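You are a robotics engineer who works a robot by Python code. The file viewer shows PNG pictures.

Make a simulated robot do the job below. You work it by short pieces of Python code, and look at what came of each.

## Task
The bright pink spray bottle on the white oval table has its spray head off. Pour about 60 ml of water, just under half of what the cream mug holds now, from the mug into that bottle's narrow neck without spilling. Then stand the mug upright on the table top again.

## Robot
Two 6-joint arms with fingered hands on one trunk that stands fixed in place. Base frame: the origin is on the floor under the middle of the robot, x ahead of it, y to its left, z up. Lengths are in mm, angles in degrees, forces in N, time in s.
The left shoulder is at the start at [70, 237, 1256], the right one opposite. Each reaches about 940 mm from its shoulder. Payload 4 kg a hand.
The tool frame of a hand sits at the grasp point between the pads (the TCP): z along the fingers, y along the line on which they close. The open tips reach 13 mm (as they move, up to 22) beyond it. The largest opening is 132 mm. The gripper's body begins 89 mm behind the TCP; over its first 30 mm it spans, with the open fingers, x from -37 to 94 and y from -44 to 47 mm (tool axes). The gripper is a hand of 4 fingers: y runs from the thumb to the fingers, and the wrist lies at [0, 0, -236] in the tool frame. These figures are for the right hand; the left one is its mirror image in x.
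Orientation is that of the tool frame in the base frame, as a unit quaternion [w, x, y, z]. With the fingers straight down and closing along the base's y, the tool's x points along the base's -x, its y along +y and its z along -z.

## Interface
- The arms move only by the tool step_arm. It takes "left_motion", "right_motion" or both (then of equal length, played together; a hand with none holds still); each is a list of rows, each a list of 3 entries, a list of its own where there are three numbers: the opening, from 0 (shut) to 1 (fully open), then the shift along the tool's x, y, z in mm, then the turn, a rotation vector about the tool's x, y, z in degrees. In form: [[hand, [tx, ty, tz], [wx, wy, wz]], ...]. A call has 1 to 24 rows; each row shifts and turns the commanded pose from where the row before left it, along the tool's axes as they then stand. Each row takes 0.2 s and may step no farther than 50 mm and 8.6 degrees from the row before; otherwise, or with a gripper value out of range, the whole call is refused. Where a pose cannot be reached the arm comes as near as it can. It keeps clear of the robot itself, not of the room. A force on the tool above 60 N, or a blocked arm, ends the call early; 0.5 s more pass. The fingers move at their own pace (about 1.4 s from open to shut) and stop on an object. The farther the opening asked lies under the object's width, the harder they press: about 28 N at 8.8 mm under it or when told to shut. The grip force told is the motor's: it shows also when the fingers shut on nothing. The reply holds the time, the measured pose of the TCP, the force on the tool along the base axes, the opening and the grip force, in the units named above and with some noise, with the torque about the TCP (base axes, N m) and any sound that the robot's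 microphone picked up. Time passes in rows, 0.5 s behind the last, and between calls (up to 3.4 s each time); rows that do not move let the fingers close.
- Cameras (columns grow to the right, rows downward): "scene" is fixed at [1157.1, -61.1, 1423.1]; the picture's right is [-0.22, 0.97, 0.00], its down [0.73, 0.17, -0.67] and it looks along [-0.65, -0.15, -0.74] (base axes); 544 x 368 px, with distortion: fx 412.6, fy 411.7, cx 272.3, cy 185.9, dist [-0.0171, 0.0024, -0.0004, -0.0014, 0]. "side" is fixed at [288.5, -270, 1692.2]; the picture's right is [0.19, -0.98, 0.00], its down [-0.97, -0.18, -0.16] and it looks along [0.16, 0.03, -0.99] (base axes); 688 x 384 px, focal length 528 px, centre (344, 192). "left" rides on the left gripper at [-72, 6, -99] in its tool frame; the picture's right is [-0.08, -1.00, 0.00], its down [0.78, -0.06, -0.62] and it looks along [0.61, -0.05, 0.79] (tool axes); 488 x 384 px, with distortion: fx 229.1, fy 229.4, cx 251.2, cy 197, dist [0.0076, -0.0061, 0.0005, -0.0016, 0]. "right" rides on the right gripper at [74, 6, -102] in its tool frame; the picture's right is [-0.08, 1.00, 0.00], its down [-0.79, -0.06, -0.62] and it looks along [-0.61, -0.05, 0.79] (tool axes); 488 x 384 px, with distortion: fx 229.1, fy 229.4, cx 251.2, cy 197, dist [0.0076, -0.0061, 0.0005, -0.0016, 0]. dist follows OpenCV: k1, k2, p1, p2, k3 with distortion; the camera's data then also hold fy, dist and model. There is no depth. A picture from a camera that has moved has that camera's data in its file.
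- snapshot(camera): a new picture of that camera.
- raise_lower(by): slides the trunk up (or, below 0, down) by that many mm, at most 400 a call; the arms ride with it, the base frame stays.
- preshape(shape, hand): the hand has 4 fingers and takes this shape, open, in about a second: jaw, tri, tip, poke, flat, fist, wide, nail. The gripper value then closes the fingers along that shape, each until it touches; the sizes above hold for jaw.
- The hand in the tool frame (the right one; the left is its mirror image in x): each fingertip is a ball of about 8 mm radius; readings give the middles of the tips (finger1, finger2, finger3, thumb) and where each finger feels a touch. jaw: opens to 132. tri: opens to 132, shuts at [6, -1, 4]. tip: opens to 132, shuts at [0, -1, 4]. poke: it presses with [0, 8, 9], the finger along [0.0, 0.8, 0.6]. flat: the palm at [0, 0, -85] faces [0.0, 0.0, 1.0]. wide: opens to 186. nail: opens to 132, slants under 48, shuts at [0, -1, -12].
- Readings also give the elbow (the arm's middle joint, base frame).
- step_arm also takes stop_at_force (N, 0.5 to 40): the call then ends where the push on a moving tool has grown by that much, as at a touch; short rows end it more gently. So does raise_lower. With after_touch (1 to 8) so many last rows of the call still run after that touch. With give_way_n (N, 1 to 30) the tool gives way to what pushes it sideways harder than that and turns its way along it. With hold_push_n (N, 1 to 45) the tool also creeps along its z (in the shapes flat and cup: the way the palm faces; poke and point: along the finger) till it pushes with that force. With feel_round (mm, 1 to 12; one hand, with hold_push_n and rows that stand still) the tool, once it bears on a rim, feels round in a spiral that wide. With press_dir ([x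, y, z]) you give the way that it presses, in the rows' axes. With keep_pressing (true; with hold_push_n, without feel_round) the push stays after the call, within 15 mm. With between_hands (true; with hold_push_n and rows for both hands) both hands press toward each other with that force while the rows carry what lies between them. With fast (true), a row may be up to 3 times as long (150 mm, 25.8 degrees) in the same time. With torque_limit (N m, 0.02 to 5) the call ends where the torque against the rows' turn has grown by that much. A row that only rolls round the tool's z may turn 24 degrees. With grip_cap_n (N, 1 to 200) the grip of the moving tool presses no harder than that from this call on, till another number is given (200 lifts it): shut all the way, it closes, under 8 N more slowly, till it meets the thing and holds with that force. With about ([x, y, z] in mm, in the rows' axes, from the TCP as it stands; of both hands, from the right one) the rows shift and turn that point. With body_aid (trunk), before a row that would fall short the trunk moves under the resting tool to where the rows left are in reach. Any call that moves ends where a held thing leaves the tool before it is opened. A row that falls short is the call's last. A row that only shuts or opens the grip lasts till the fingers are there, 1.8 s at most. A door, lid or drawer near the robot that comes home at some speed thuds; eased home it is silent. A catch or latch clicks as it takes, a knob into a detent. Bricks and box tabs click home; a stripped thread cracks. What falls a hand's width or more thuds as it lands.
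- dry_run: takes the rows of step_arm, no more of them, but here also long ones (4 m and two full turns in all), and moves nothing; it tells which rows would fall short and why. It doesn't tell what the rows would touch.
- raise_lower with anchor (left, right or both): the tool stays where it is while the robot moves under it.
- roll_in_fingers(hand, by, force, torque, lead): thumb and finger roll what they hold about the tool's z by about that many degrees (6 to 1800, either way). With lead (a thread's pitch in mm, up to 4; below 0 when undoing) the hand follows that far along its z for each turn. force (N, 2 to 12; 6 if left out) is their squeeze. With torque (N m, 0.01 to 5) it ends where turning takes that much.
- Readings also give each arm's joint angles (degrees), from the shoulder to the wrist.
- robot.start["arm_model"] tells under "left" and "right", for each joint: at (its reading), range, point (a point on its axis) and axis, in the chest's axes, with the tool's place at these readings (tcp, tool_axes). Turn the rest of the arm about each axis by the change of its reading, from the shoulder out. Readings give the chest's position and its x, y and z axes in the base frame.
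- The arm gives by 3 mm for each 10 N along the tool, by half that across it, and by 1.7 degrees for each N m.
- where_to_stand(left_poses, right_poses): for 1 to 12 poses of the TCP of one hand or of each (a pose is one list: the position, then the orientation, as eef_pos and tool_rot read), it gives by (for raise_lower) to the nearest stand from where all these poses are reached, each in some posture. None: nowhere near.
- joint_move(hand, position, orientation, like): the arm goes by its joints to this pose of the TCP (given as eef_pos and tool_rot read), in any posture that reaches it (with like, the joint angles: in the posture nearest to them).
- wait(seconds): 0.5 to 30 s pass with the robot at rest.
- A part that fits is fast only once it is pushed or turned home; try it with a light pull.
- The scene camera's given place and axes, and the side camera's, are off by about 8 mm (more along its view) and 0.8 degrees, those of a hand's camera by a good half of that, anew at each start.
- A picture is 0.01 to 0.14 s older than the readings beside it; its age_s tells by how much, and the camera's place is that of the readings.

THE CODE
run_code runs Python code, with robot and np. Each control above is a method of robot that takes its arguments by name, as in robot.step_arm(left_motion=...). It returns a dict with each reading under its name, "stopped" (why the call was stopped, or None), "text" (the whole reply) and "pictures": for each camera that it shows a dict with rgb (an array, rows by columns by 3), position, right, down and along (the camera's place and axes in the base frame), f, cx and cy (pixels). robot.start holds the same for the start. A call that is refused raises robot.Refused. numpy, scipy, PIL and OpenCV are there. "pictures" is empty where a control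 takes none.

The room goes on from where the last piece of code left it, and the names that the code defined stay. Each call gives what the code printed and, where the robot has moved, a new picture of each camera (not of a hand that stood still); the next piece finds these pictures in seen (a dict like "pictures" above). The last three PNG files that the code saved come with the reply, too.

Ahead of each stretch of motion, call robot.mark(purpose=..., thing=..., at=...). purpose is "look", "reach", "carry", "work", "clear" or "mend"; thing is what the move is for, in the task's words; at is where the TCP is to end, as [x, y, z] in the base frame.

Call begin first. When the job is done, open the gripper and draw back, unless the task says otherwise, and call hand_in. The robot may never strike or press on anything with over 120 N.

Request:
begin()

```text
The code runs in /workdir/runs/start0.
t: 0.0
left_eef_pos: [459.3, 237.3, 778.0]
left_tool_rot: [-0.001, 0.0, 1.0, 0.0]
left_wrist_force: [-0.1, -0.3, -0.5]
left_ft_torque: [0.0, -0.01, 0.0]
left_gripper_width: 131.7
left_grip_force: 0.0
left_shape: jaw
left_fingertips: [[-23.0, 73.6, 5.3], [-0.1, 74.5, 5.2], [23.2, 73.9, 5.3], [0.1, -76.5, 4.0]]
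left_joint angles: [5.3, 0.0, 0.0, 108.9, 0.0, -114.2, 90.0]
left_elbow: [135.0, 235.0, 904.0]
right_eef_pos: [355.2, -428.5, 776.5]
right_tool_rot: [0.001, -0.001, 1.0, 0.001]
right_wrist_force: [0.5, 0.1, 0.4]
right_ft_torque: [0.01, 0.02, 0.01]
right_gripper_width: 131.8
right_grip_force: 0.1
right_shape: jaw
right_fingertips: [[23.1, 74.1, 5.0], [-0.4, 74.1, 5.5], [-22.5, 73.6, 4.3], [-0.5, -75.4, 4.1]]
right_joint angles: [-19.8, 55.6, 0.0, 116.9, 51.0, -86.4, -68.1]
right_elbow: [33.2, -531.7, 1054.2]
trunk travel left (down, up): [-739.0, 201.0]
chest position: [0.7, 0.2, 1256.9]
chest axes: [[1.0, 0.0002, -0.0002], [-0.0002, 1.0, 0.0001], [0.0002, -0.0001, 1.0]]
at 0 s; pictures: scene, right, left, side
```

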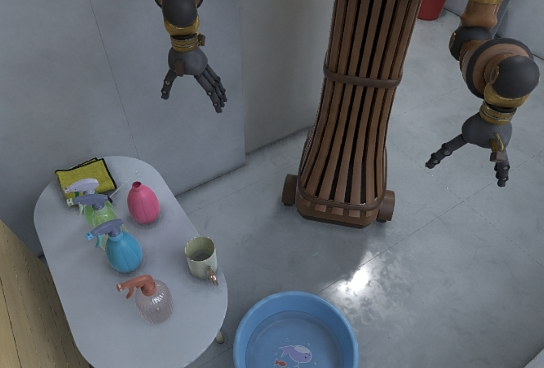

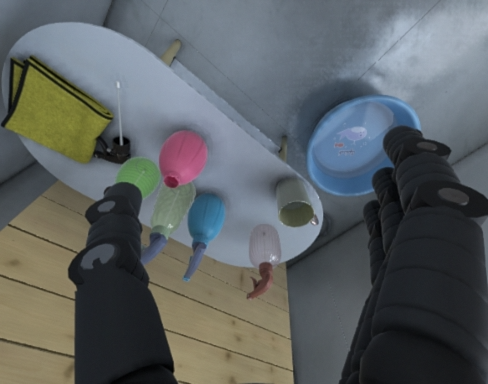

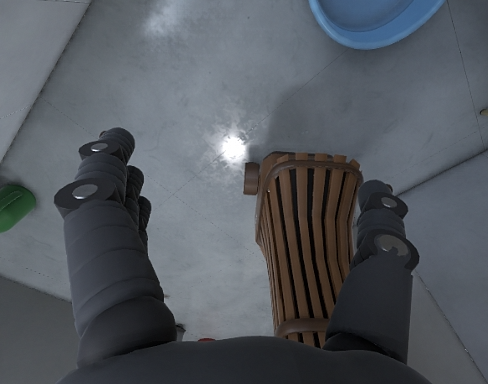

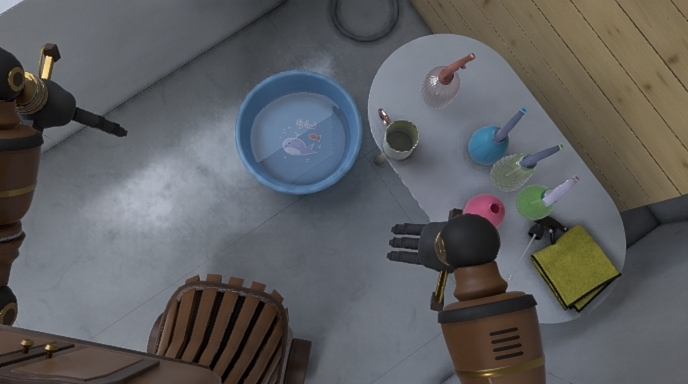

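```python
import numpy as np, cv2, json
from PIL import Image
s=robot.start
print(s.keys())
for k,v in s['pictures'].items():
    print(k,{a:(b if a!='rgb' else b.shape) for a,b in v.items()})
print(json.dumps(s['arm_model'],default=str))
def crop(pic,box,sc,name):
    im=Image.fromarray(pic['rgb'] if isinstance(pic,dict) else pic).crop(box)
    im=im.resize((im.width*sc,im.height*sc),Image.BICUBIC); im.save(name)
P=s['pictures']
crop(P['scene'],(20,140,260,368),4,'a.png')
crop(P['side'],(350,20,640,330),4,'b.png')
crop(P['right'],(80,90,350,310),4,'c.png')
```

```text
dict_keys(['stopped', 'text', 't', 'left_eef_pos', 'left_tool_rot', 'left_wrist_force', 'left_ft_torque', 'left_gripper_width', 'left_grip_force', 'left_shape', 'left_fingertips', 'left_joint angles', 'left_elbow', 'right_eef_pos', 'right_tool_rot', 'right_wrist_force', 'right_ft_torque', 'right_gripper_width', 'right_grip_force', 'right_shape', 'right_fingertips', 'right_joint angles', 'right_elbow', 'trunk travel left (down, up)', 'chest position', 'chest axes', 'pictures', 'arm_model'])
scene {'position': array([1157.1,  -61.1, 1423.1]), 'right': array([-0.2223,  0.975 ,  0.    ]), 'down': array([ 0.7264,  0.1656, -0.667 ]), 'along': array([-0.6503, -0.1483, -0.745 ]), 'f': 412.6, 'cx': 272.3, 'cy': 185.9, 'fy': 411.7, 'dist': array([-0.0171,  0.0024, -0.0004, -0.0014,  0.    ]), 'model': 'radial', 'age_s': 0.02, 'rgb': (368, 544, 3)}
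right {'position': array([ 281.2, -421.4,  877.6]), 'right': array([0.0762, 0.9971, 0.0014]), 'down': array([ 0.786 , -0.0609,  0.6152]), 'along': array([ 0.6135, -0.0458, -0.7884]), 'f': 229.1, 'cx': 251.2, 'cy': 197.0, 'fy': 229.4, 'dist': array([ 0.0076, -0.0061,  0.0005, -0.0016,  0.    ]), 'model': 'radial', 'age_s': 0.046, 'rgb': (384, 488, 3)}
left {'position': array([531. , 242.5, 876.2]), 'right': array([ 7.80e-02, -9.97e-01, -2.00e-04]), 'down': array([-0.7848, -0.0616,  0.6166]), 'along': array([-0.6147, -0.048 , -0.7872]), 'f': 229.1, 'cx': 251.2, 'cy': 197.0, 'fy': 229.4, 'dist': array([ 0.0076, -0.0061,  0.0005, -0.0016,  0.    ]), 'model': 'radial', 'age_s': 0.023, 'rgb': (384, 488, 3)}
side {'position': array([ 288.5, -270. , 1692.2]), 'right': array([ 0.1866, -0.9824,  0.    ]), 'down': array([-0.9697, -0.1842, -0.1606]), 'along': array([ 0.1578,  0.03  , -0.987 ]), 'f': 527.5, 'cx': 344.0, 'cy': 192.0, 'age_s': 0.052, 'rgb': (384, 688, 3)}
{"left": {"at": [5.28, 0.0, 0.0, 108.92, 0.0, -114.19, 90.0], "range": [[-66.0, 170.0], [-23.0, 147.0], [0.0, 0.0], [2.0, 144.0], [-164.0, 164.0], [-115.0, 115.0], [-172.0, 172.0]], "point": [[69.7, 163.8, 0.3], [69.7, 236.8, 0.2], [79.6, 236.8, -106.8], [133.9, 236.8, -353.7], [246.4, 236.8, -337.4], [458.3, 236.8, -242.2], [458.3, 236.8, -297.2]], "axis": [[0.0, -1.0, 0.0001], [0.9957, 0.0, 0.0922], [0.0, 0.0, 0.0], [0.0, -1.0, 0.0], [-0.912, 0.0, -0.4101], [0.0, -1.0, 0.0], [-0.0003, 0.0, 1.0]], "slides": [false, false, false, false, false, false, false], "tcp": [458.3, 236.8, -478.5], "tool_axes": [[-1.0, 0.0, -0.0003], [0.0, 1.0, 0.0], [0.0003, 0.0, -1.0]]}, "right": {"at": [-19.83, 55.57, 0.0, 116.85, 51.04, -86.45, -68.12], "range": [[-66.0, 170.0], [-23.0, 147.0], [0.0, 0.0], [2.0, 144.0], [-164.0, 164.0], [-115.0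, 115.0], [-172.0, 172.0]], "point": [[69.7, -163.7, 0.3], [69.7, -236.6, 0.3], [49.1, -325.3, -56.9], [30.4, -532.3, -200.9], [139.6, -514.6, -227.4], [354.7, -428.0, -241.8], [354.7, -428.0, -296.8]], "axis": [[0.0, -1.0, 0.0001], [-0.9408, 0.0, 0.339], [0.0, 0.0, 0.0], [0.2796, -0.5653, 0.776], [0.9259, 0.3725, -0.0622], [0.3733, -0.9277, 0.0], [-0.0002, -0.0001, -1.0]], "slides": [false, false, false, false, false, false, false], "tcp": [354.6, -428.0, -478.2], "tool_axes": [[-1.0, -0.0007, 0.0002], [-0.0007, 1.0, -0.0001], [-0.0002, -0.0001, -1.0]]}}
at 0 s; pictures: a.png, b.png, c.png
```

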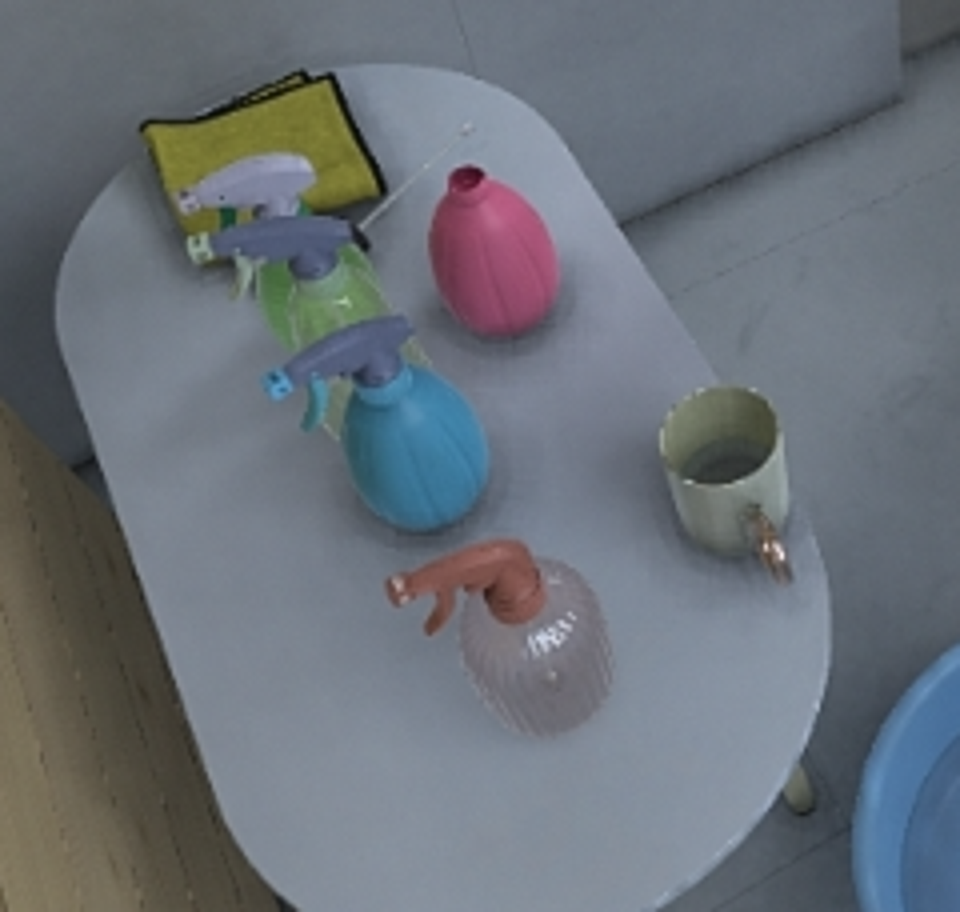

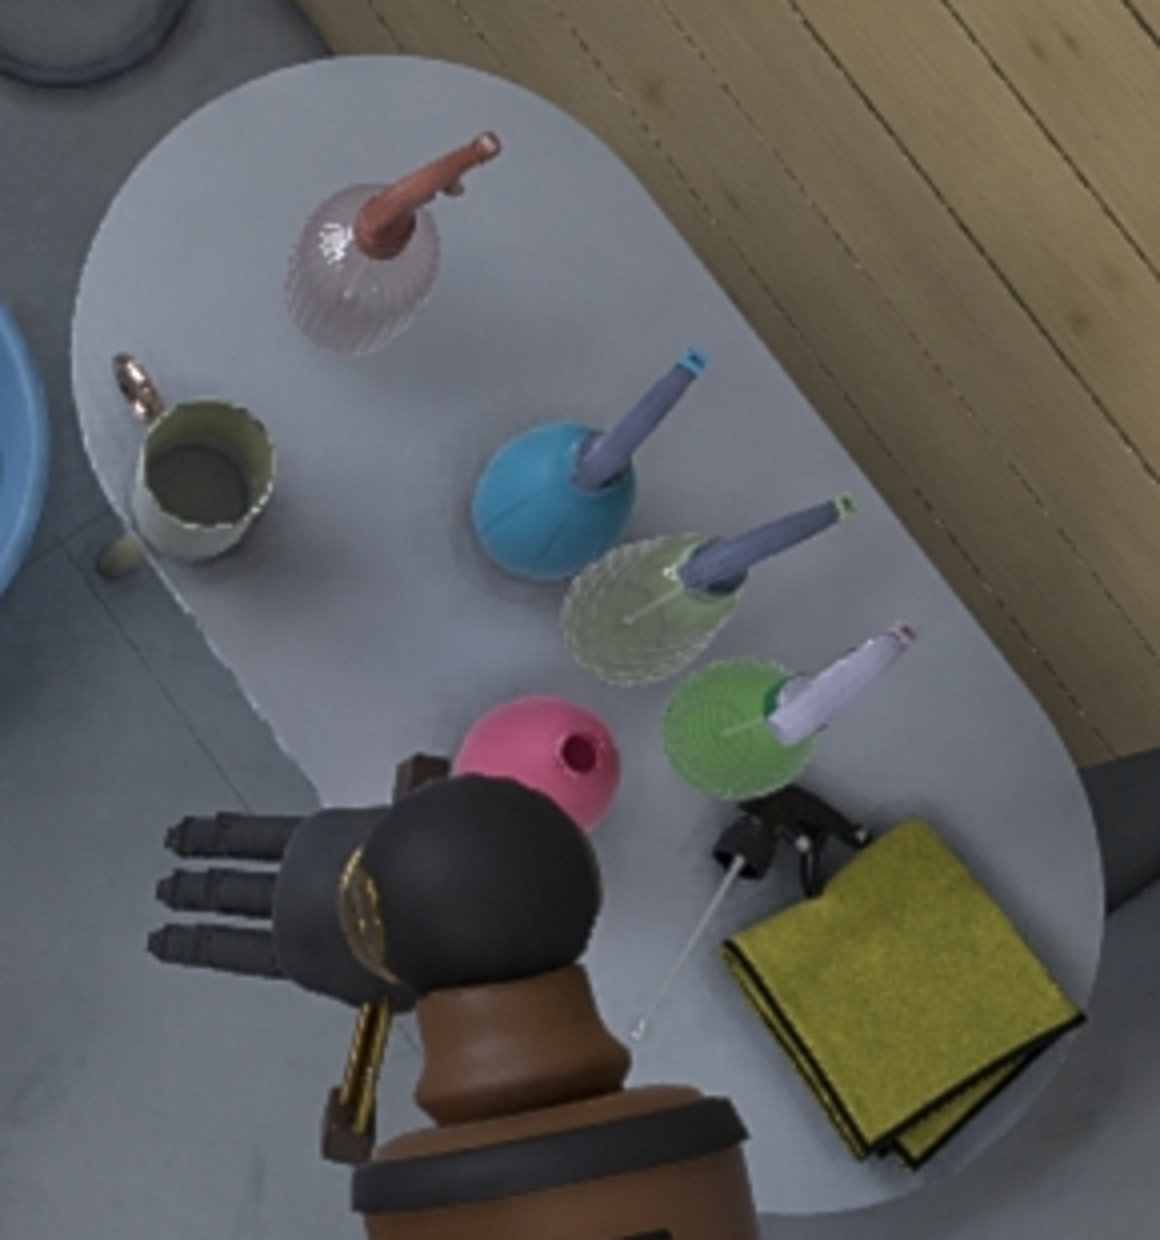

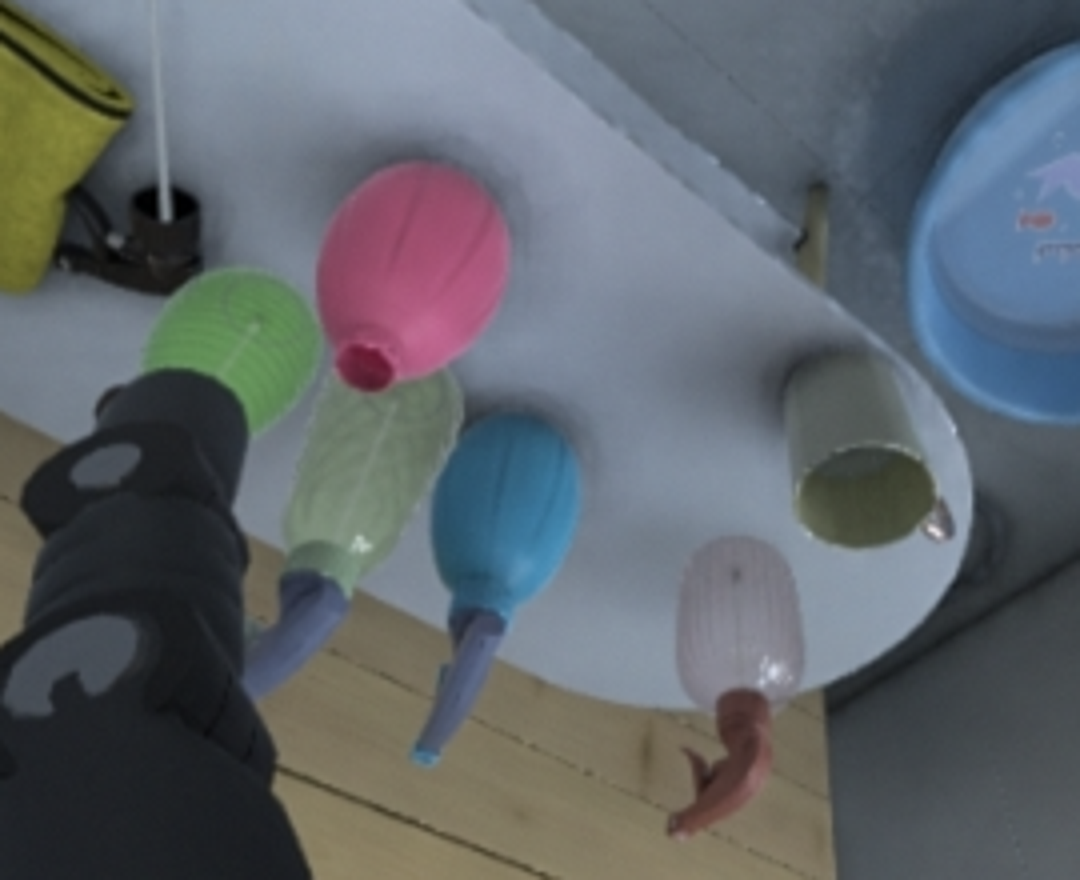

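```python
from scipy.spatial.transform import Rotation as Rot
from scipy.optimize import least_squares
def Kd(p):
    K=np.array([[p['f'],0,p['cx']],[0,p.get('fy',p['f']),p['cy']],[0,0,1.]]); d=np.array(p.get('dist',np.zeros(5)),float); return K,d
def Rc(p): return np.array([p['right'],p['down'],p['along']])
def proj(p,X):
    X=np.atleast_2d(np.array(X,float)); K,d=Kd(p)
    Xc=(X-p['position'])@Rc(p).T
    uv,_=cv2.projectPoints(Xc.reshape(-1,1,3),np.zeros(3),np.zeros(3),K,d); return uv.reshape(-1,2)
def ray(p,uv):
    K,d=Kd(p); n=cv2.undistortPoints(np.array(uv,float).reshape(1,1,2),K,d).ravel()
    v=np.array([n[0],n[1],1])@Rc(p); return v/np.linalg.norm(v)
def onz(p,uv,z):
    v=ray(p,uv); return p['position']+v*(z-p['position'][2])/v[2]
def tri(obs):
    A=np.zeros((3,3));b=np.zeros(3)
    for p,uv in obs:
        v=ray(p,uv);M=np.eye(3)-np.outer(v,v);A+=M;b+=M@p['position']
    X=np.linalg.solve(A,b)
    return X,[np.round(proj(p,X)[0]-uv,1) for p,uv in obs]
def snap(cam,n=8):
    acc=[];pp=None
    for i in range(n):
        r=robot.snapshot(camera=cam); pp=dict(r['pictures'][cam]); acc.append(pp['rgb'].astype(float))
    pp['rgb']=np.clip(np.mean(acc,0),0,255).astype(np.uint8); pp['t']=r.get('t'); return pp
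A0={c:snap(c) for c in ['scene','side','right']}
print({c:A0[c]['t'] for c in A0})
def c2(box,sc,xy): return np.array([box[0]+(xy[0]+.5)/sc-.5,box[1]+(xy[1]+.5)/sc-.5])
bs,bd,br=(20,140),(350,20),(80,90)
neck=[(A0['scene'],c2(bs,4,(466,179))),(A0['side'],c2(bd,4,(578,751))),(A0['right'],c2(br,4,(364,367)))]
print('neck',tri(neck))
mug=[(A0['scene'],c2(bs,4,(721,435))),(A0['side'],c2(bd,4,(208,464))),(A0['right'],c2(br,4,(865,497)))]
print('mug',tri(mug))
print('blue noz',tri([(A0['scene'],c2(bs,4,(274,385))),(A0['side'],c2(bd,4,(695,359))),(A0['right'],c2(br,4,(424,757)))]))
print('red noz',tri([(A0['scene'],c2(bs,4,(396,591))),(A0['side'],c2(bd,4,(489,143))),(A0['right'],c2(br,4,(676,826)))]))
print('tube end',tri([(A0['scene'],c2(bs,4,(468,128))),(A0['side'],c2(bd,4,(638,1031))),(A0['right'],(118,84.5))]))
crop(A0['scene'],(175,225,235,295),12,'a.png')
crop(A0['side'],(365,100,430,170),12,'b.png')
crop(A0['right'],(265,165,330,235),12,'c.png')
```

```text
{'scene': None, 'side': None, 'right': None}
neck (array([ 492.89797175, -576.50208079,  566.27152909]), [array([8.5, 2.8]), array([7.6, 2.8]), array([-2.9,  6.2])])
mug (array([ 623.77015812, -354.56924805,  520.31732795]), [array([7.4, 1.8]), array([6. , 3.4]), array([-1.5,  4.4])])
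blue noz (array([ 706.51180938, -593.85536733,  609.61770426]), [array([7.6, 3.4]), array([6.4, 2. ]), array([-1.5,  4.4])])
red noz (array([ 809.34283394, -468.99376021,  597.87160658]), [array([7.3, 3.4]), array([5.6, 3.1]), array([-0.7,  4.3])])
tube end (array([ 359.79957071, -659.39405724,  464.18288458]), [array([8.9, 2.2]), array([7.2, 1.6]), array([-5.5,  6.1])])
at 0 s; pictures: a.png, b.png, c.png
```

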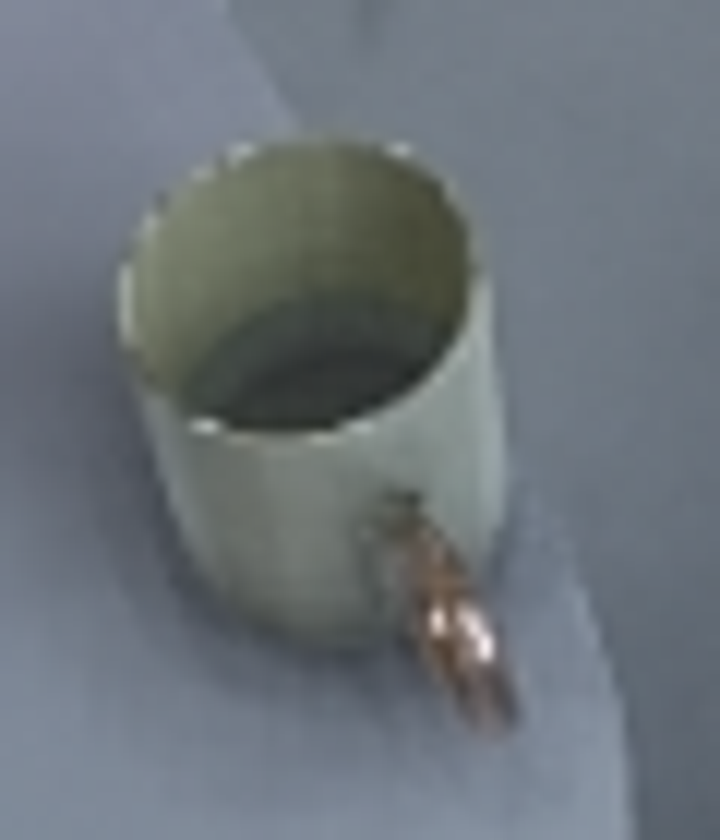

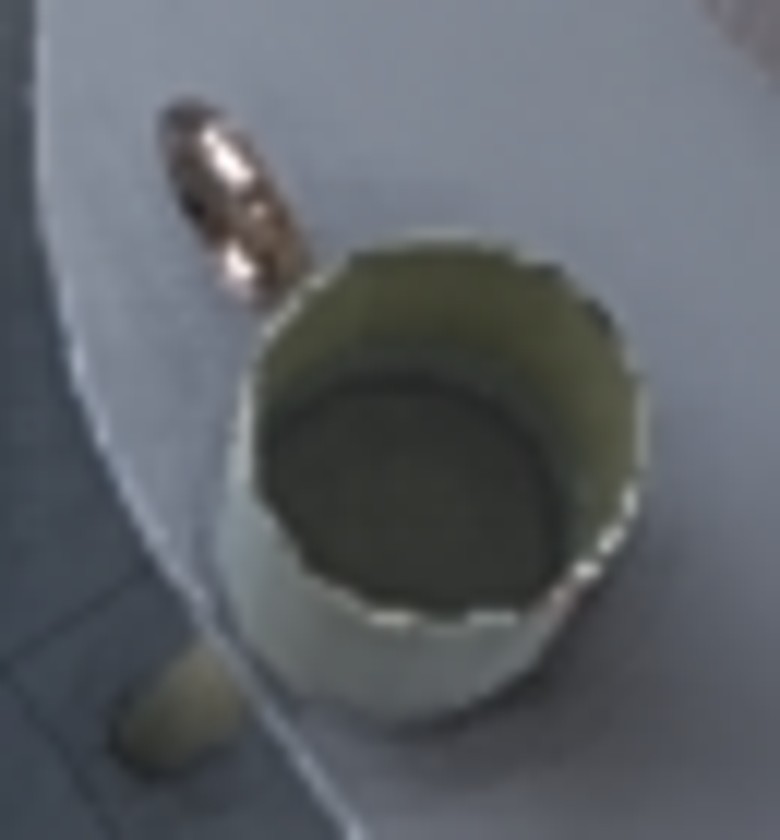

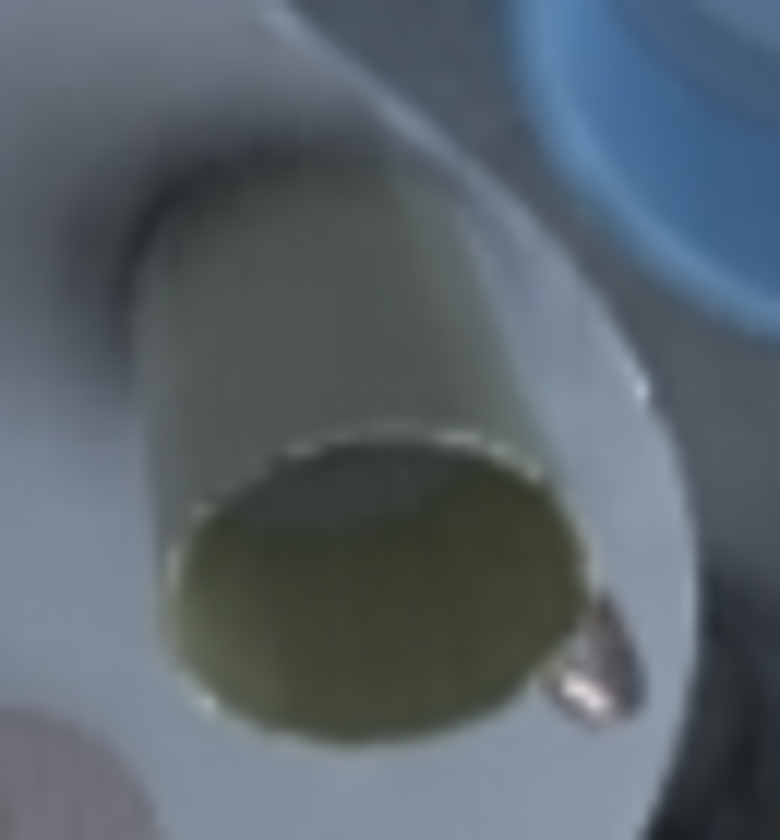

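```python
def qR(q): return Rot.from_quat([q[1],q[2],q[3],q[0]]).as_matrix()
def Rq(R):
    q=Rot.from_matrix(R).as_quat(); return [float(q[3]),float(q[0]),float(q[1]),float(q[2])]
def tips(r,h):
    return np.array(r[h+'_eef_pos'])+np.array(r[h+'_fingertips'])@qR(r[h+'_tool_rot']).T
def show(p,box,sc,name,pts=None,lines=None,gain=1.0,grid=True):
    a=np.clip(p['rgb'].astype(float)*gain,0,255).astype(np.uint8)
    im=Image.fromarray(a).crop(box); im=np.array(im.resize((im.width*sc,im.height*sc),Image.BICUBIC))
    f=lambda uv:((np.array(uv)-box[:2]+.5)*sc-.5)
    if pts is not None:
        for uv in pts:
            x,y=f(uv); cv2.drawMarker(im,(int(round(x)),int(round(y))),(255,0,0),cv2.MARKER_CROSS,9,1)
    if lines is not None:
        for L in lines:
            q=f(np.array(L)); cv2.polylines(im,[np.round(q*16).astype(np.int32)],False,(255,255,0),1,cv2.LINE_AA,4)
    if name: Image.fromarray(im).save(name)
    return im
TR=tips(s,'right');TL=tips(s,'left')
for c in ['scene','side','right']:
    print(c,proj(A0[c],TR).round(1),proj(A0[c],TL).round(1))
a=show(A0['scene'],(150,50,240,125),8,None,proj(A0['scene'],TR),gain=1.5)
b=show(A0['scene'],(420,125,520,200),8,None,proj(A0['scene'],TL),gain=1.5)
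Image.fromarray(np.hstack([a,b])).save('a.png')
a=show(A0['side'],(375,205,455,280),8,None,proj(A0['side'],TR),gain=1.5)
b=show(A0['side'],(50,85,150,160),8,None,proj(A0['side'],TL),gain=1.5)
Image.fromarray(np.hstack([a,b])).save('b.png')
show(A0['right'],(0,0,488,384),3,'c.png',proj(A0['right'],TR),gain=1.5)
```

```text
scene [[232.6 103.5]
 [230.  109.1]
 [227.2 114. ]
 [174.7 101. ]] [[514.  188.3]
 [512.7 180.6]
 [510.8 173. ]
 [441.  169. ]]
side [[396.6 262.1]
 [398.9 248.7]
 [401.4 236.2]
 [484.2 264.6]] [[ 48.9 110.7]
 [ 44.9 122.6]
 [ 41.7 135. ]
 [125.8 137.7]]
right [[395.7 136.7]
 [382.1 176.7]
 [372.3 208.5]
 [118.1 195.1]] [[ -757.4   133.3]
 [-1735.1   117.2]
 [-3420.1   137.7]
 [  275.2   200.5]]
at 0 s; pictures: a.png, b.png, c.png
```

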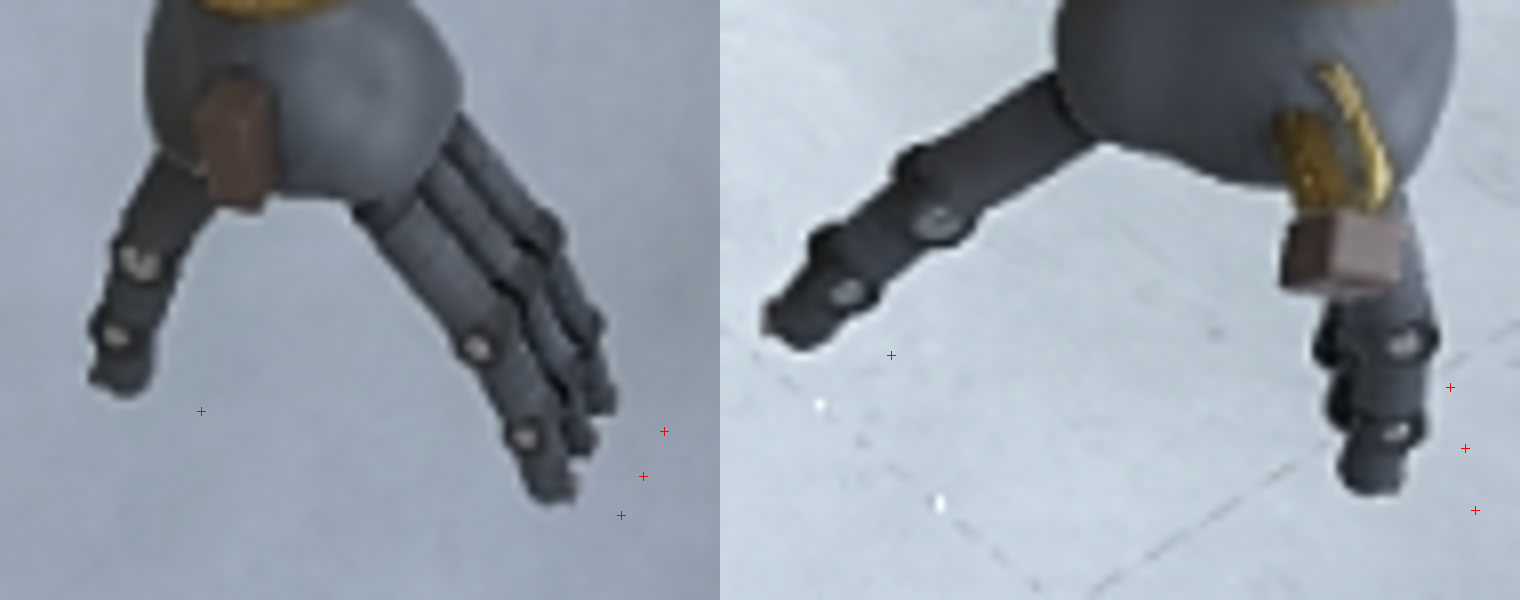

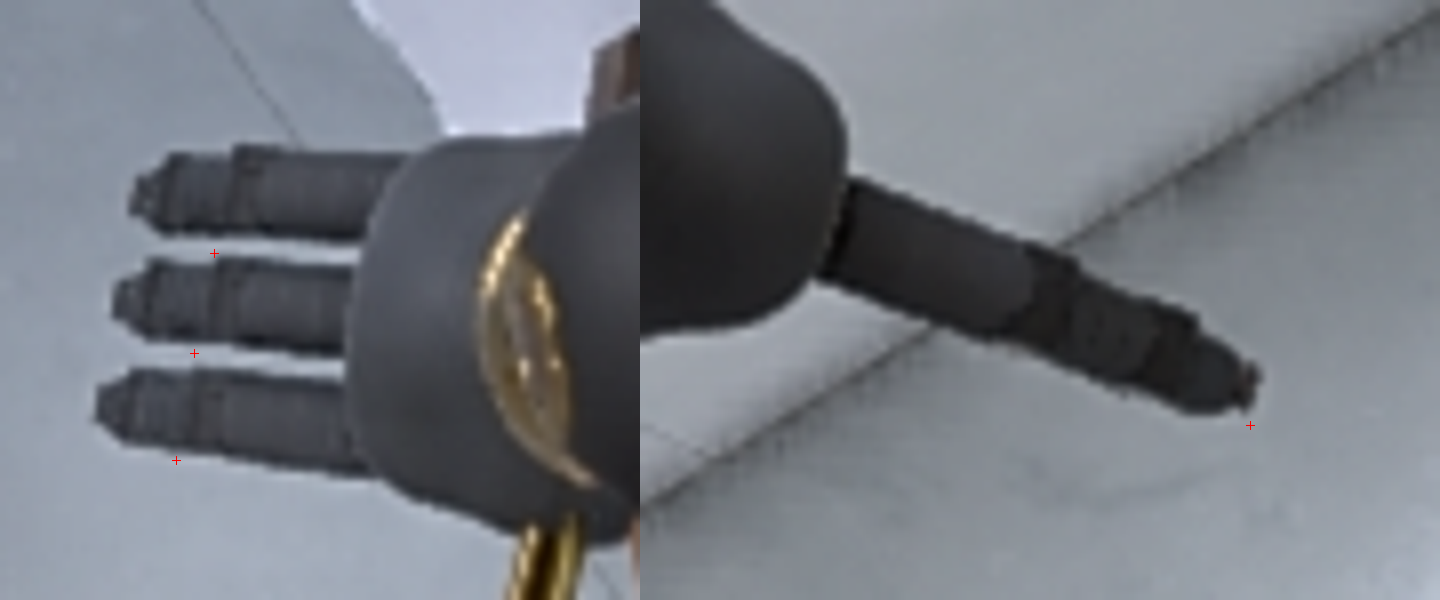

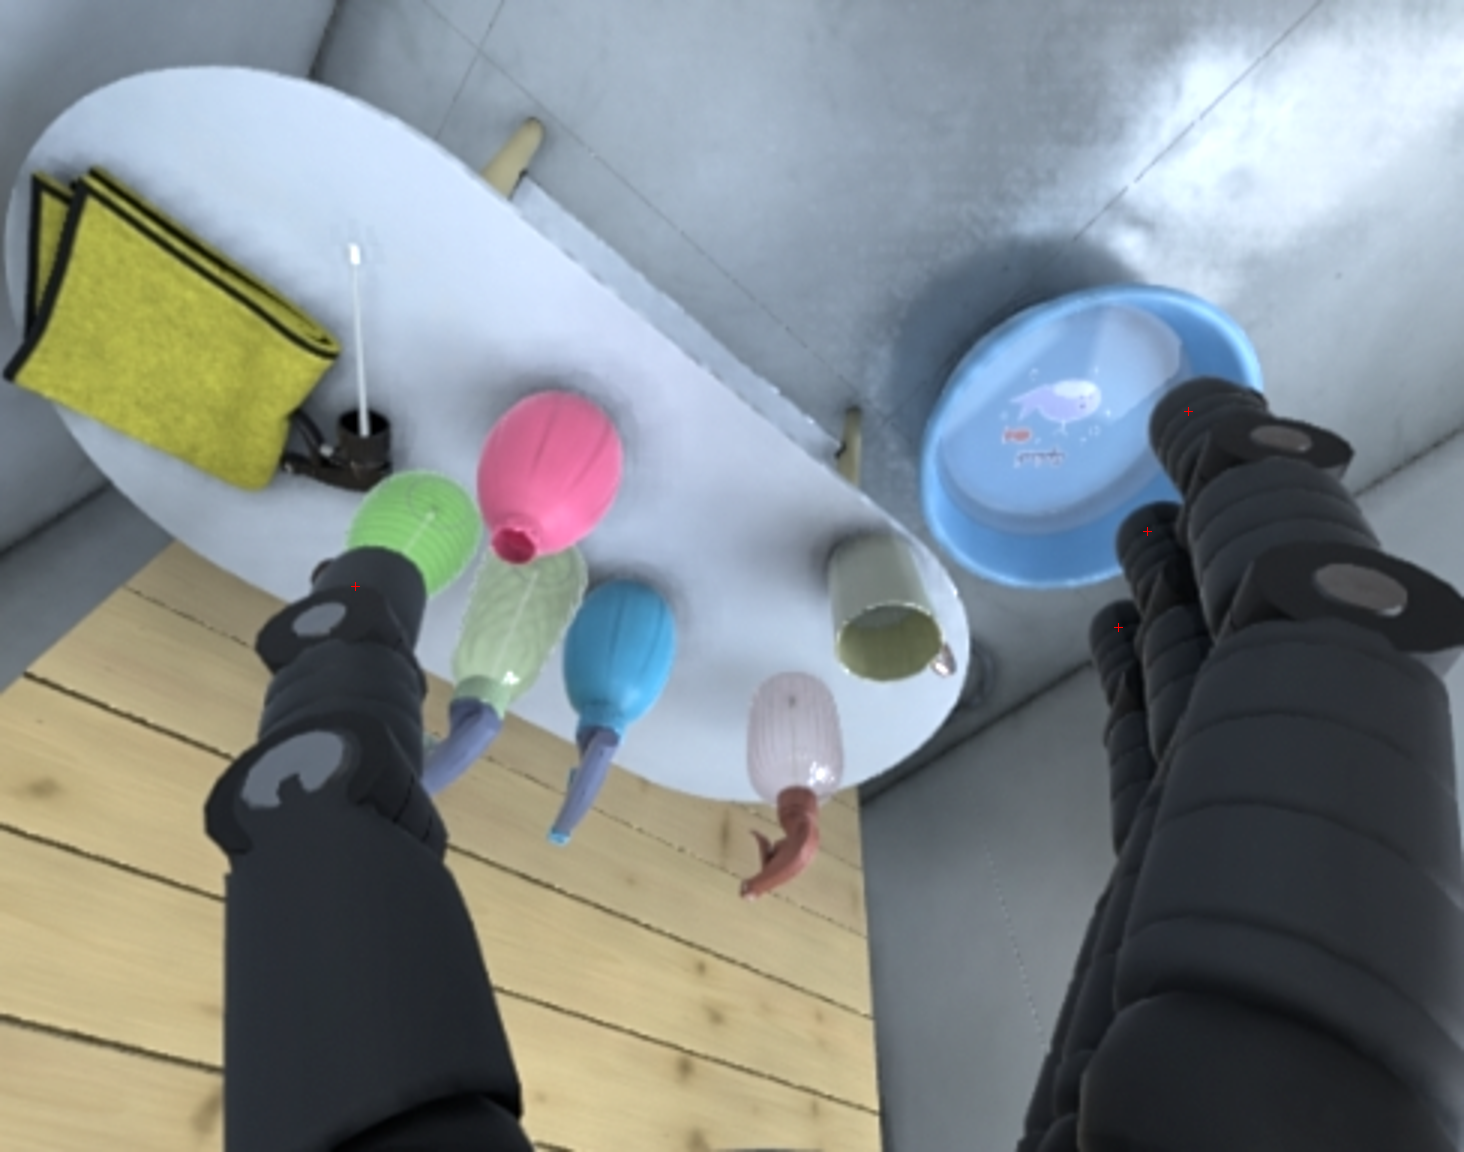

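```python
A0['left']=snap('left')
show(A0['scene'],(40,145,180,285),8,'a.png',gain=1.3)
show(A0['side'],(455,95,635,320),6,'b.png',gain=1.3)
show(A0['right'],(0,45,240,290),5,'c.png',gain=1.3)
print(tri([(A0['scene'],np.array([179.5+9,68+4])),(A0['side'],np.array([456+6,213+6]))]))
```

```text
(array([ 407.1694553 , -427.09530785,  902.02081816]), [array([-0.5, -0.1]), array([-0.7,  0.1])])
at 0 s; pictures: a.png, b.png, c.png
```

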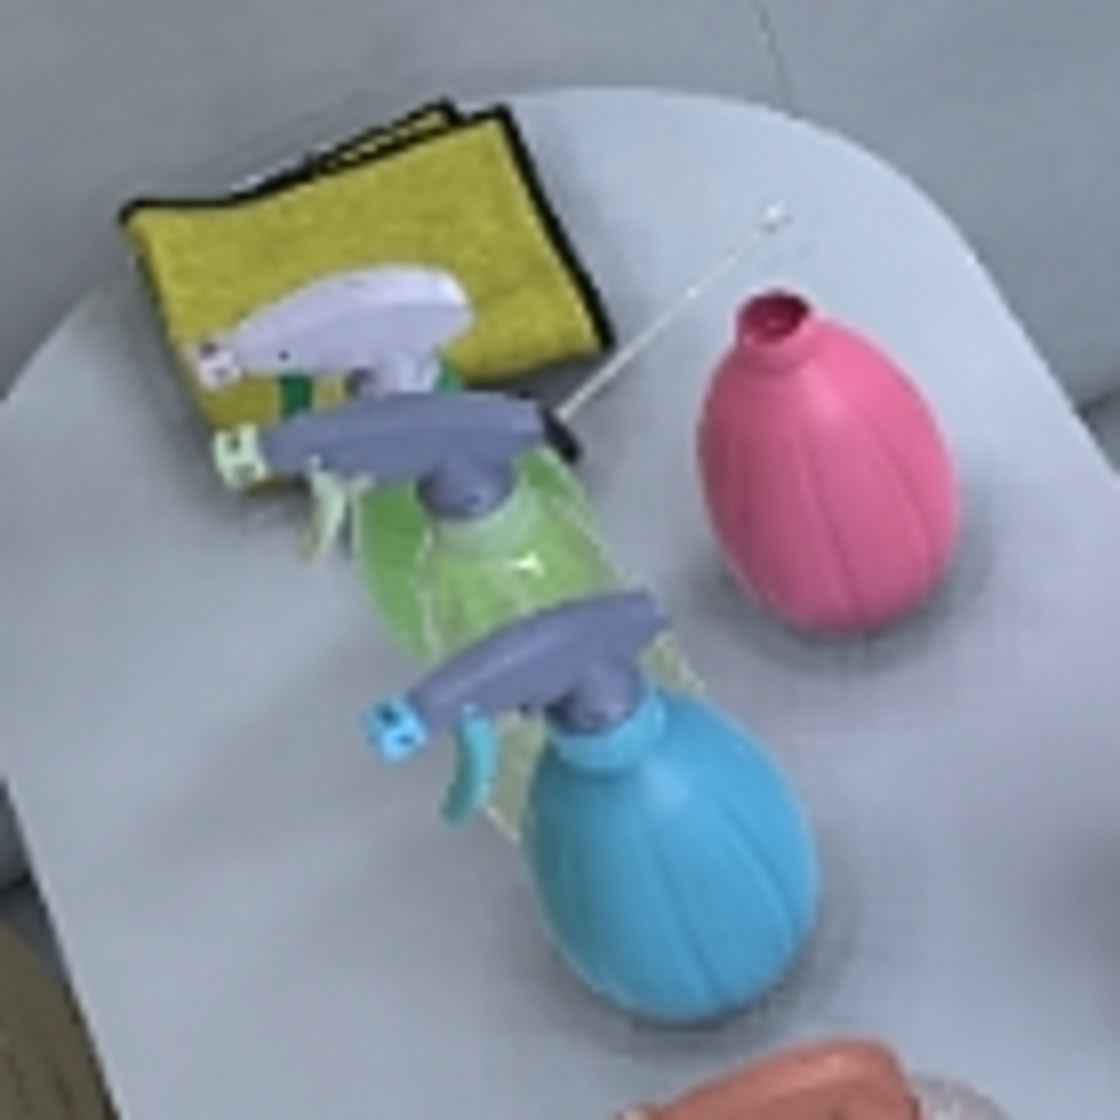

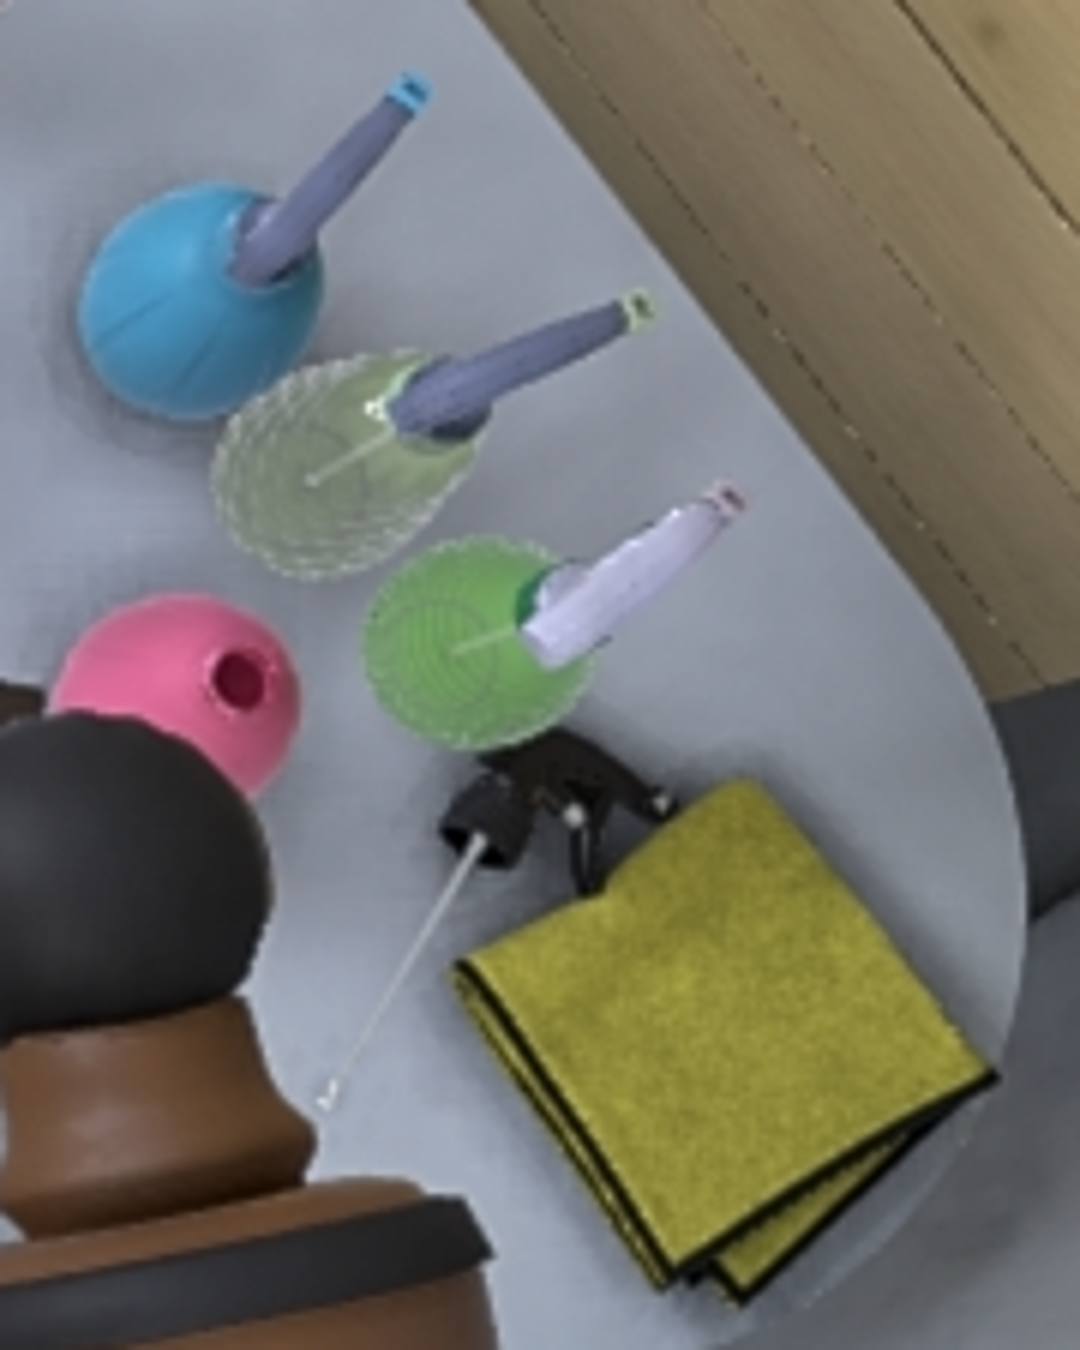

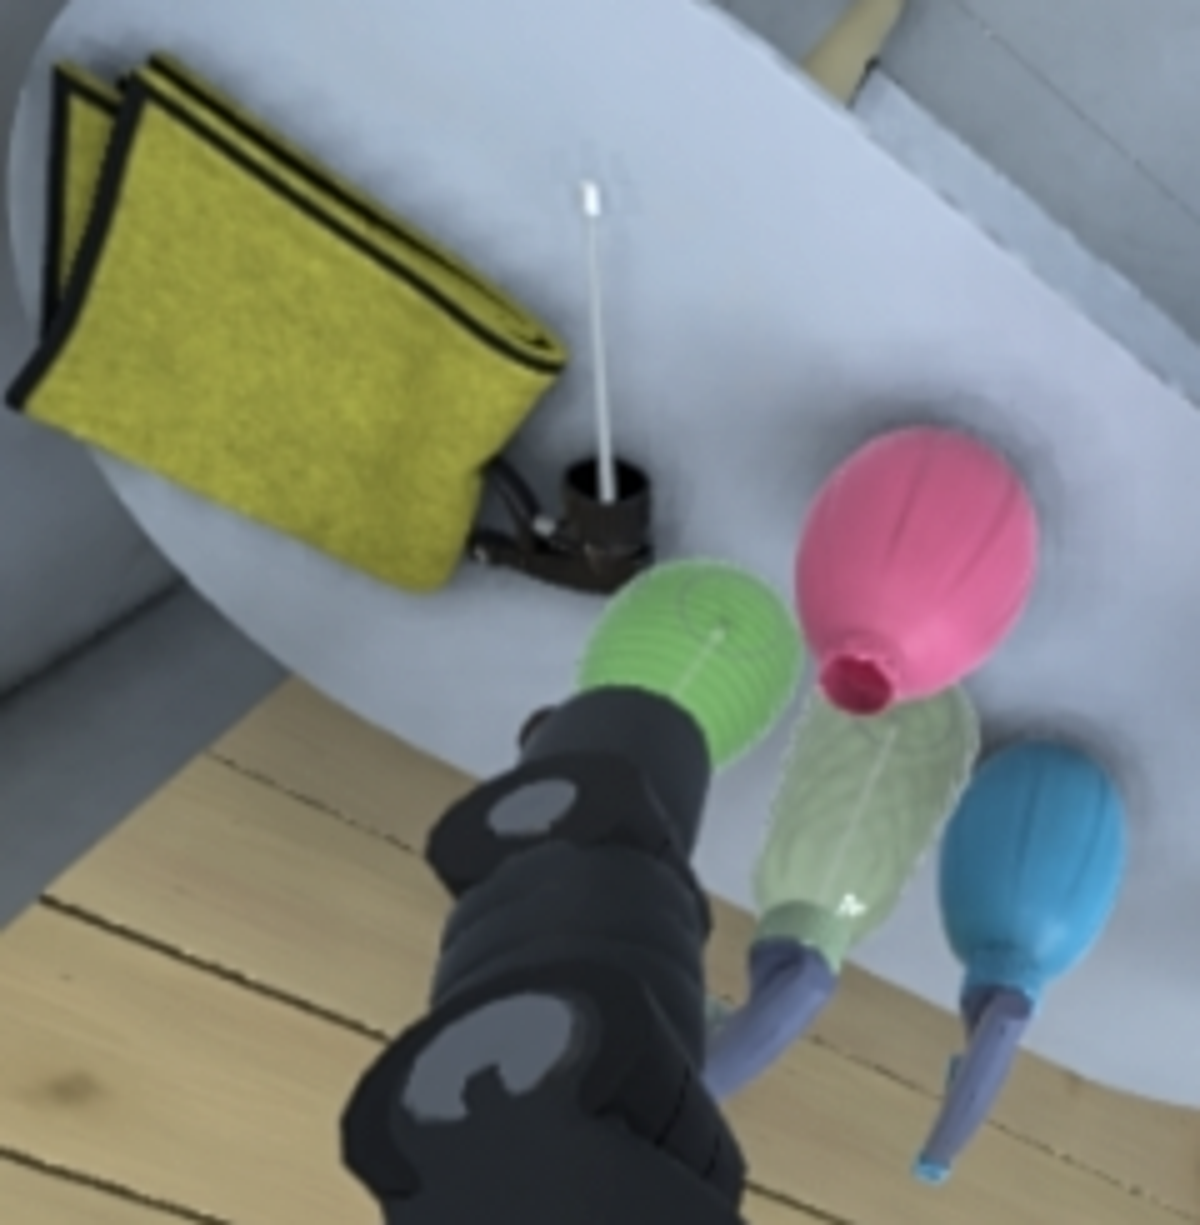

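```python
bs2,bd2,br2=(40,145),(455,95),(0,45)
S=lambda x,y:c2(bs2,8,(x,y)); D=lambda x,y:c2(bd2,6,(x,y)); H=lambda x,y:c2(br2,5,(x,y))
views={'scene':dict(A0['scene'],cam='scene'),'side':dict(A0['side'],cam='side'),'h0':dict(A0['right'],cam='right')}
pts={
'neck':{'scene':S(774,315),'side':D(239,680),'h0':H(857,684)},
'mug':{'scene':c2((175,225),12,(302,285)),'side':c2((365,100),12,(447,428)),'h0':c2((265,165),12,(382,588))},
'blue':{'scene':S(393,728),'side':D(409,92),'h0':H(933,1168)},
'red':{'scene':c2(bs,4,(396,591)),'side':c2(bd,4,(489,143)),'h0':c2(br,4,(676,826))},
'tube':{'scene':S(774,215),'side':D(328,1096),'h0':H(590,198)},
'cl1':{'scene':S(124,213),'side':D(995,1077),'h0':H(12,402)},
'cl2':{'scene':S(447,103),'side':D(740,1301),'h0':H(60,68)},
'cl3':{'scene':S(503,113),'side':D(675,1275),'h0':H(140,88)},
'cl4':{'scene':S(603,345),'side':D(460,965),'h0':H(556,368)},
'lg':{'scene':S(238,456),'side':D(640,307)},
'pur':{'scene':S(217,362),'side':D(727,498)},
'piv':{'side':D(574,815),'h0':H(545,525)},
'noz':{'side':D(661,802),'h0':H(481,552)},
'gtube':{'side':D(456,652),'h0':H(721,633)},
}
known=[('scene',TR[3],c2((150,50),8,(122,372)),1.0),('scene',TR[2],c2((150,50),8,(548,478)),1.0),('scene',TR[1],c2((150,50),8,(575,435)),1.0),('scene',TR[0],c2((150,50),8,(595,392)),1.0),
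('scene',TL[3],c2((420,125),8,(80,322)),1.0),('scene',TL[0],c2((420,125),8,(652,468)),1.0),
('side',TR[2],c2((375,205),8,(168,197)),1.2),('side',TR[1],c2((375,205),8,(148,300)),1.2),('side',TR[0],c2((375,205),8,(130,408)),1.2),('side',TL[3],c2((50,85),8,(578,380)),1.2),
('h0',TR[0],np.array([1195,418])/3-.33,3),('h0',TR[1],np.array([1150,536])/3-.33,3),('h0',TR[2],np.array([1118,630])/3-.33,3),('h0',TR[3],np.array([370,592])/3-.33,3)]
def corr(p,e):
    q=dict(p); R=Rc(p); R2=Rot.from_rotvec(np.radians(e[3:6])).as_matrix()@R
    q['position']=p['position']+np.array(e[:3])@R; q['right'],q['down'],q['along']=R2; return q
cams=['scene','side','right']
sig={'scene':[6,6,10,.7,.7,.7],'side':[6,6,10,.7,.7,.7],'right':[3,3,4,.4,.4,.4]}
def BA(verbose=True):
    names=list(pts); X0=[tri([(views[v],uv) for v,uv in pts[n].items()])[0] for n in names]
    def f(x):
        E={c:x[6*i:6*i+6] for i,c in enumerate(cams)}; V={k:corr(v,E[v['cam']]) for k,v in views.items()}
        r=[E[c]/sig[c] for c in cams]
        for i,n in enumerate(names):
            for v,uv in pts[n].items(): r.append((proj(V[v],x[18+3*i:21+3*i])[0]-uv)/0.5)
        for v,X,uv,sg in known: r.append((proj(V[v],X)[0]-uv)/sg)
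        return np.concatenate(r)
    o=least_squares(f,np.concatenate([np.zeros(18)]+X0),loss='soft_l1',f_scale=2)
    x=o.x; E={c:x[6*i:6*i+6] for i,c in enumerate(cams)}; V={k:corr(v,E[v['cam']]) for k,v in views.items()}
    C=np.sqrt(np.diag(np.linalg.inv(o.jac.T@o.jac)))
    X={n:x[18+3*i:21+3*i] for i,n in enumerate(names)}
    if verbose:
        for i,c in enumerate(cams): print(c,E[c].round(2),C[6*i:6*i+6].round(2))
        for i,n in enumerate(names): print(n,X[n].round(1),C[18+3*i:21+3*i].round(1),{v:(proj(V[v],X[n])[0]-uv).round(1).tolist() for v,uv in pts[n].items()})
        print([(v,(proj(V[v],Xk)[0]-uv).round(1).tolist()) for v,Xk,uv,sg in known])
    return E,V,X
np.set_printoptions(suppress=True,linewidth=200)
E,V,X=BA()
```

```text
scene [-4.03  0.11 -4.92  0.65 -1.48 -0.07] [4.26 4.58 2.6  0.26 0.22 0.16]
side [ 4.61  3.17 -2.61  0.46 -0.26  0.16] [4.15 4.47 3.13 0.26 0.23 0.18]
right [-1.21 -0.39 -2.01 -0.07  0.26  0.35] [1.18 1.02 1.31 0.26 0.22 0.23]
neck [ 487.7 -576.6  555. ] [1.6 1.6 2.4] {'scene': [0.3, -0.0], 'side': [0.4, -0.1], 'h0': [0.1, -0.1]}
mug [ 622.8 -352.2  505.5] [1.7 1.4 2.3] {'scene': [0.3, 0.1], 'side': [-0.3, 0.3], 'h0': [-0.5, 0.4]}
blue [ 701.5 -592.8  601.3] [1.8 1.8 2.4] {'scene': [-0.1, -0.3], 'side': [0.1, -0.2], 'h0': [0.2, -0.3]}
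red [ 807.5 -468.9  588.6] [1.8 1.8 2.6] {'scene': [-0.0, 0.2], 'side': [0.2, 0.4], 'h0': [0.3, 0.2]}
tube [ 352.5 -663.1  444.8] [2.  2.5 3.8] {'scene': [0.5, 0.1], 'side': [0.1, -0.5], 'h0': [-0.2, -0.2]}
cl1 [ 407.6 -920.4  442.5] [2.5 3.8 3.9] {'scene': [0.4, 0.1], 'side': [0.3, 0.3], 'h0': [0.1, 0.2]}
cl2 [ 303.1 -841.1  421.7] [2.5 3.7 4.3] {'scene': [0.1, 0.0], 'side': [-0.0, 0.5], 'h0': [0.0, 0.3]}
cl3 [ 310.  -810.7  429. ] [2.4 3.5 4.2] {'scene': [-0.3, 0.1], 'side': [-0.3, -0.4], 'h0': [-0.1, -0.2]}
cl4 [ 415.1 -714.7  423. ] [2.1 2.7 3.8] {'scene': [0.1, -0.2], 'side': [0.3, -0.5], 'h0': [0.1, -0.3]}
lg [ 631.1 -675.8  622.3] [1.9 2.1 2.9] {'scene': [-0.3, -0.1], 'side': [-0.3, 0.1]}
pur [ 577.2 -725.5  593.3] [2.  2.3 3.1] {'scene': [-0.4, -0.1], 'side': [-0.3, 0.1]}
piv [ 482.3 -751.9  421.4] [2.5 3.6 5.6] {'side': [-0.0, -0.0], 'h0': [-0.0, -0.0]}
noz [ 493.7 -786.5  420.6] [2.6 3.7 5.4] {'side': [0.1, 0.2], 'h0': [0.2, 0.1]}
gtube [ 539.  -694.2  424.5] [2.8 3.2 5.6] {'side': [-0.3, -0.3], 'h0': [-0.4, -0.1]}
[('scene', [0.2, -0.1]), ('scene', [-0.0, -0.0]), ('scene', [-0.7, 0.4]), ('scene', [-0.6, 0.2]), ('scene', [0.2, -0.5]), ('scene', [-0.4, 0.3]), ('side', [0.5, 0.9]), ('side', [0.4, 0.4]), ('side', [0.4, 0.2]), ('side', [-0.8, -1.0]), ('h0', [-0.7, 0.5]), ('h0', [0.7, 0.4]), ('h0', [1.5, 0.4]), ('h0', [0.5, -1.7])]
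at 0 s; pictures: none, as the robot has not moved
```

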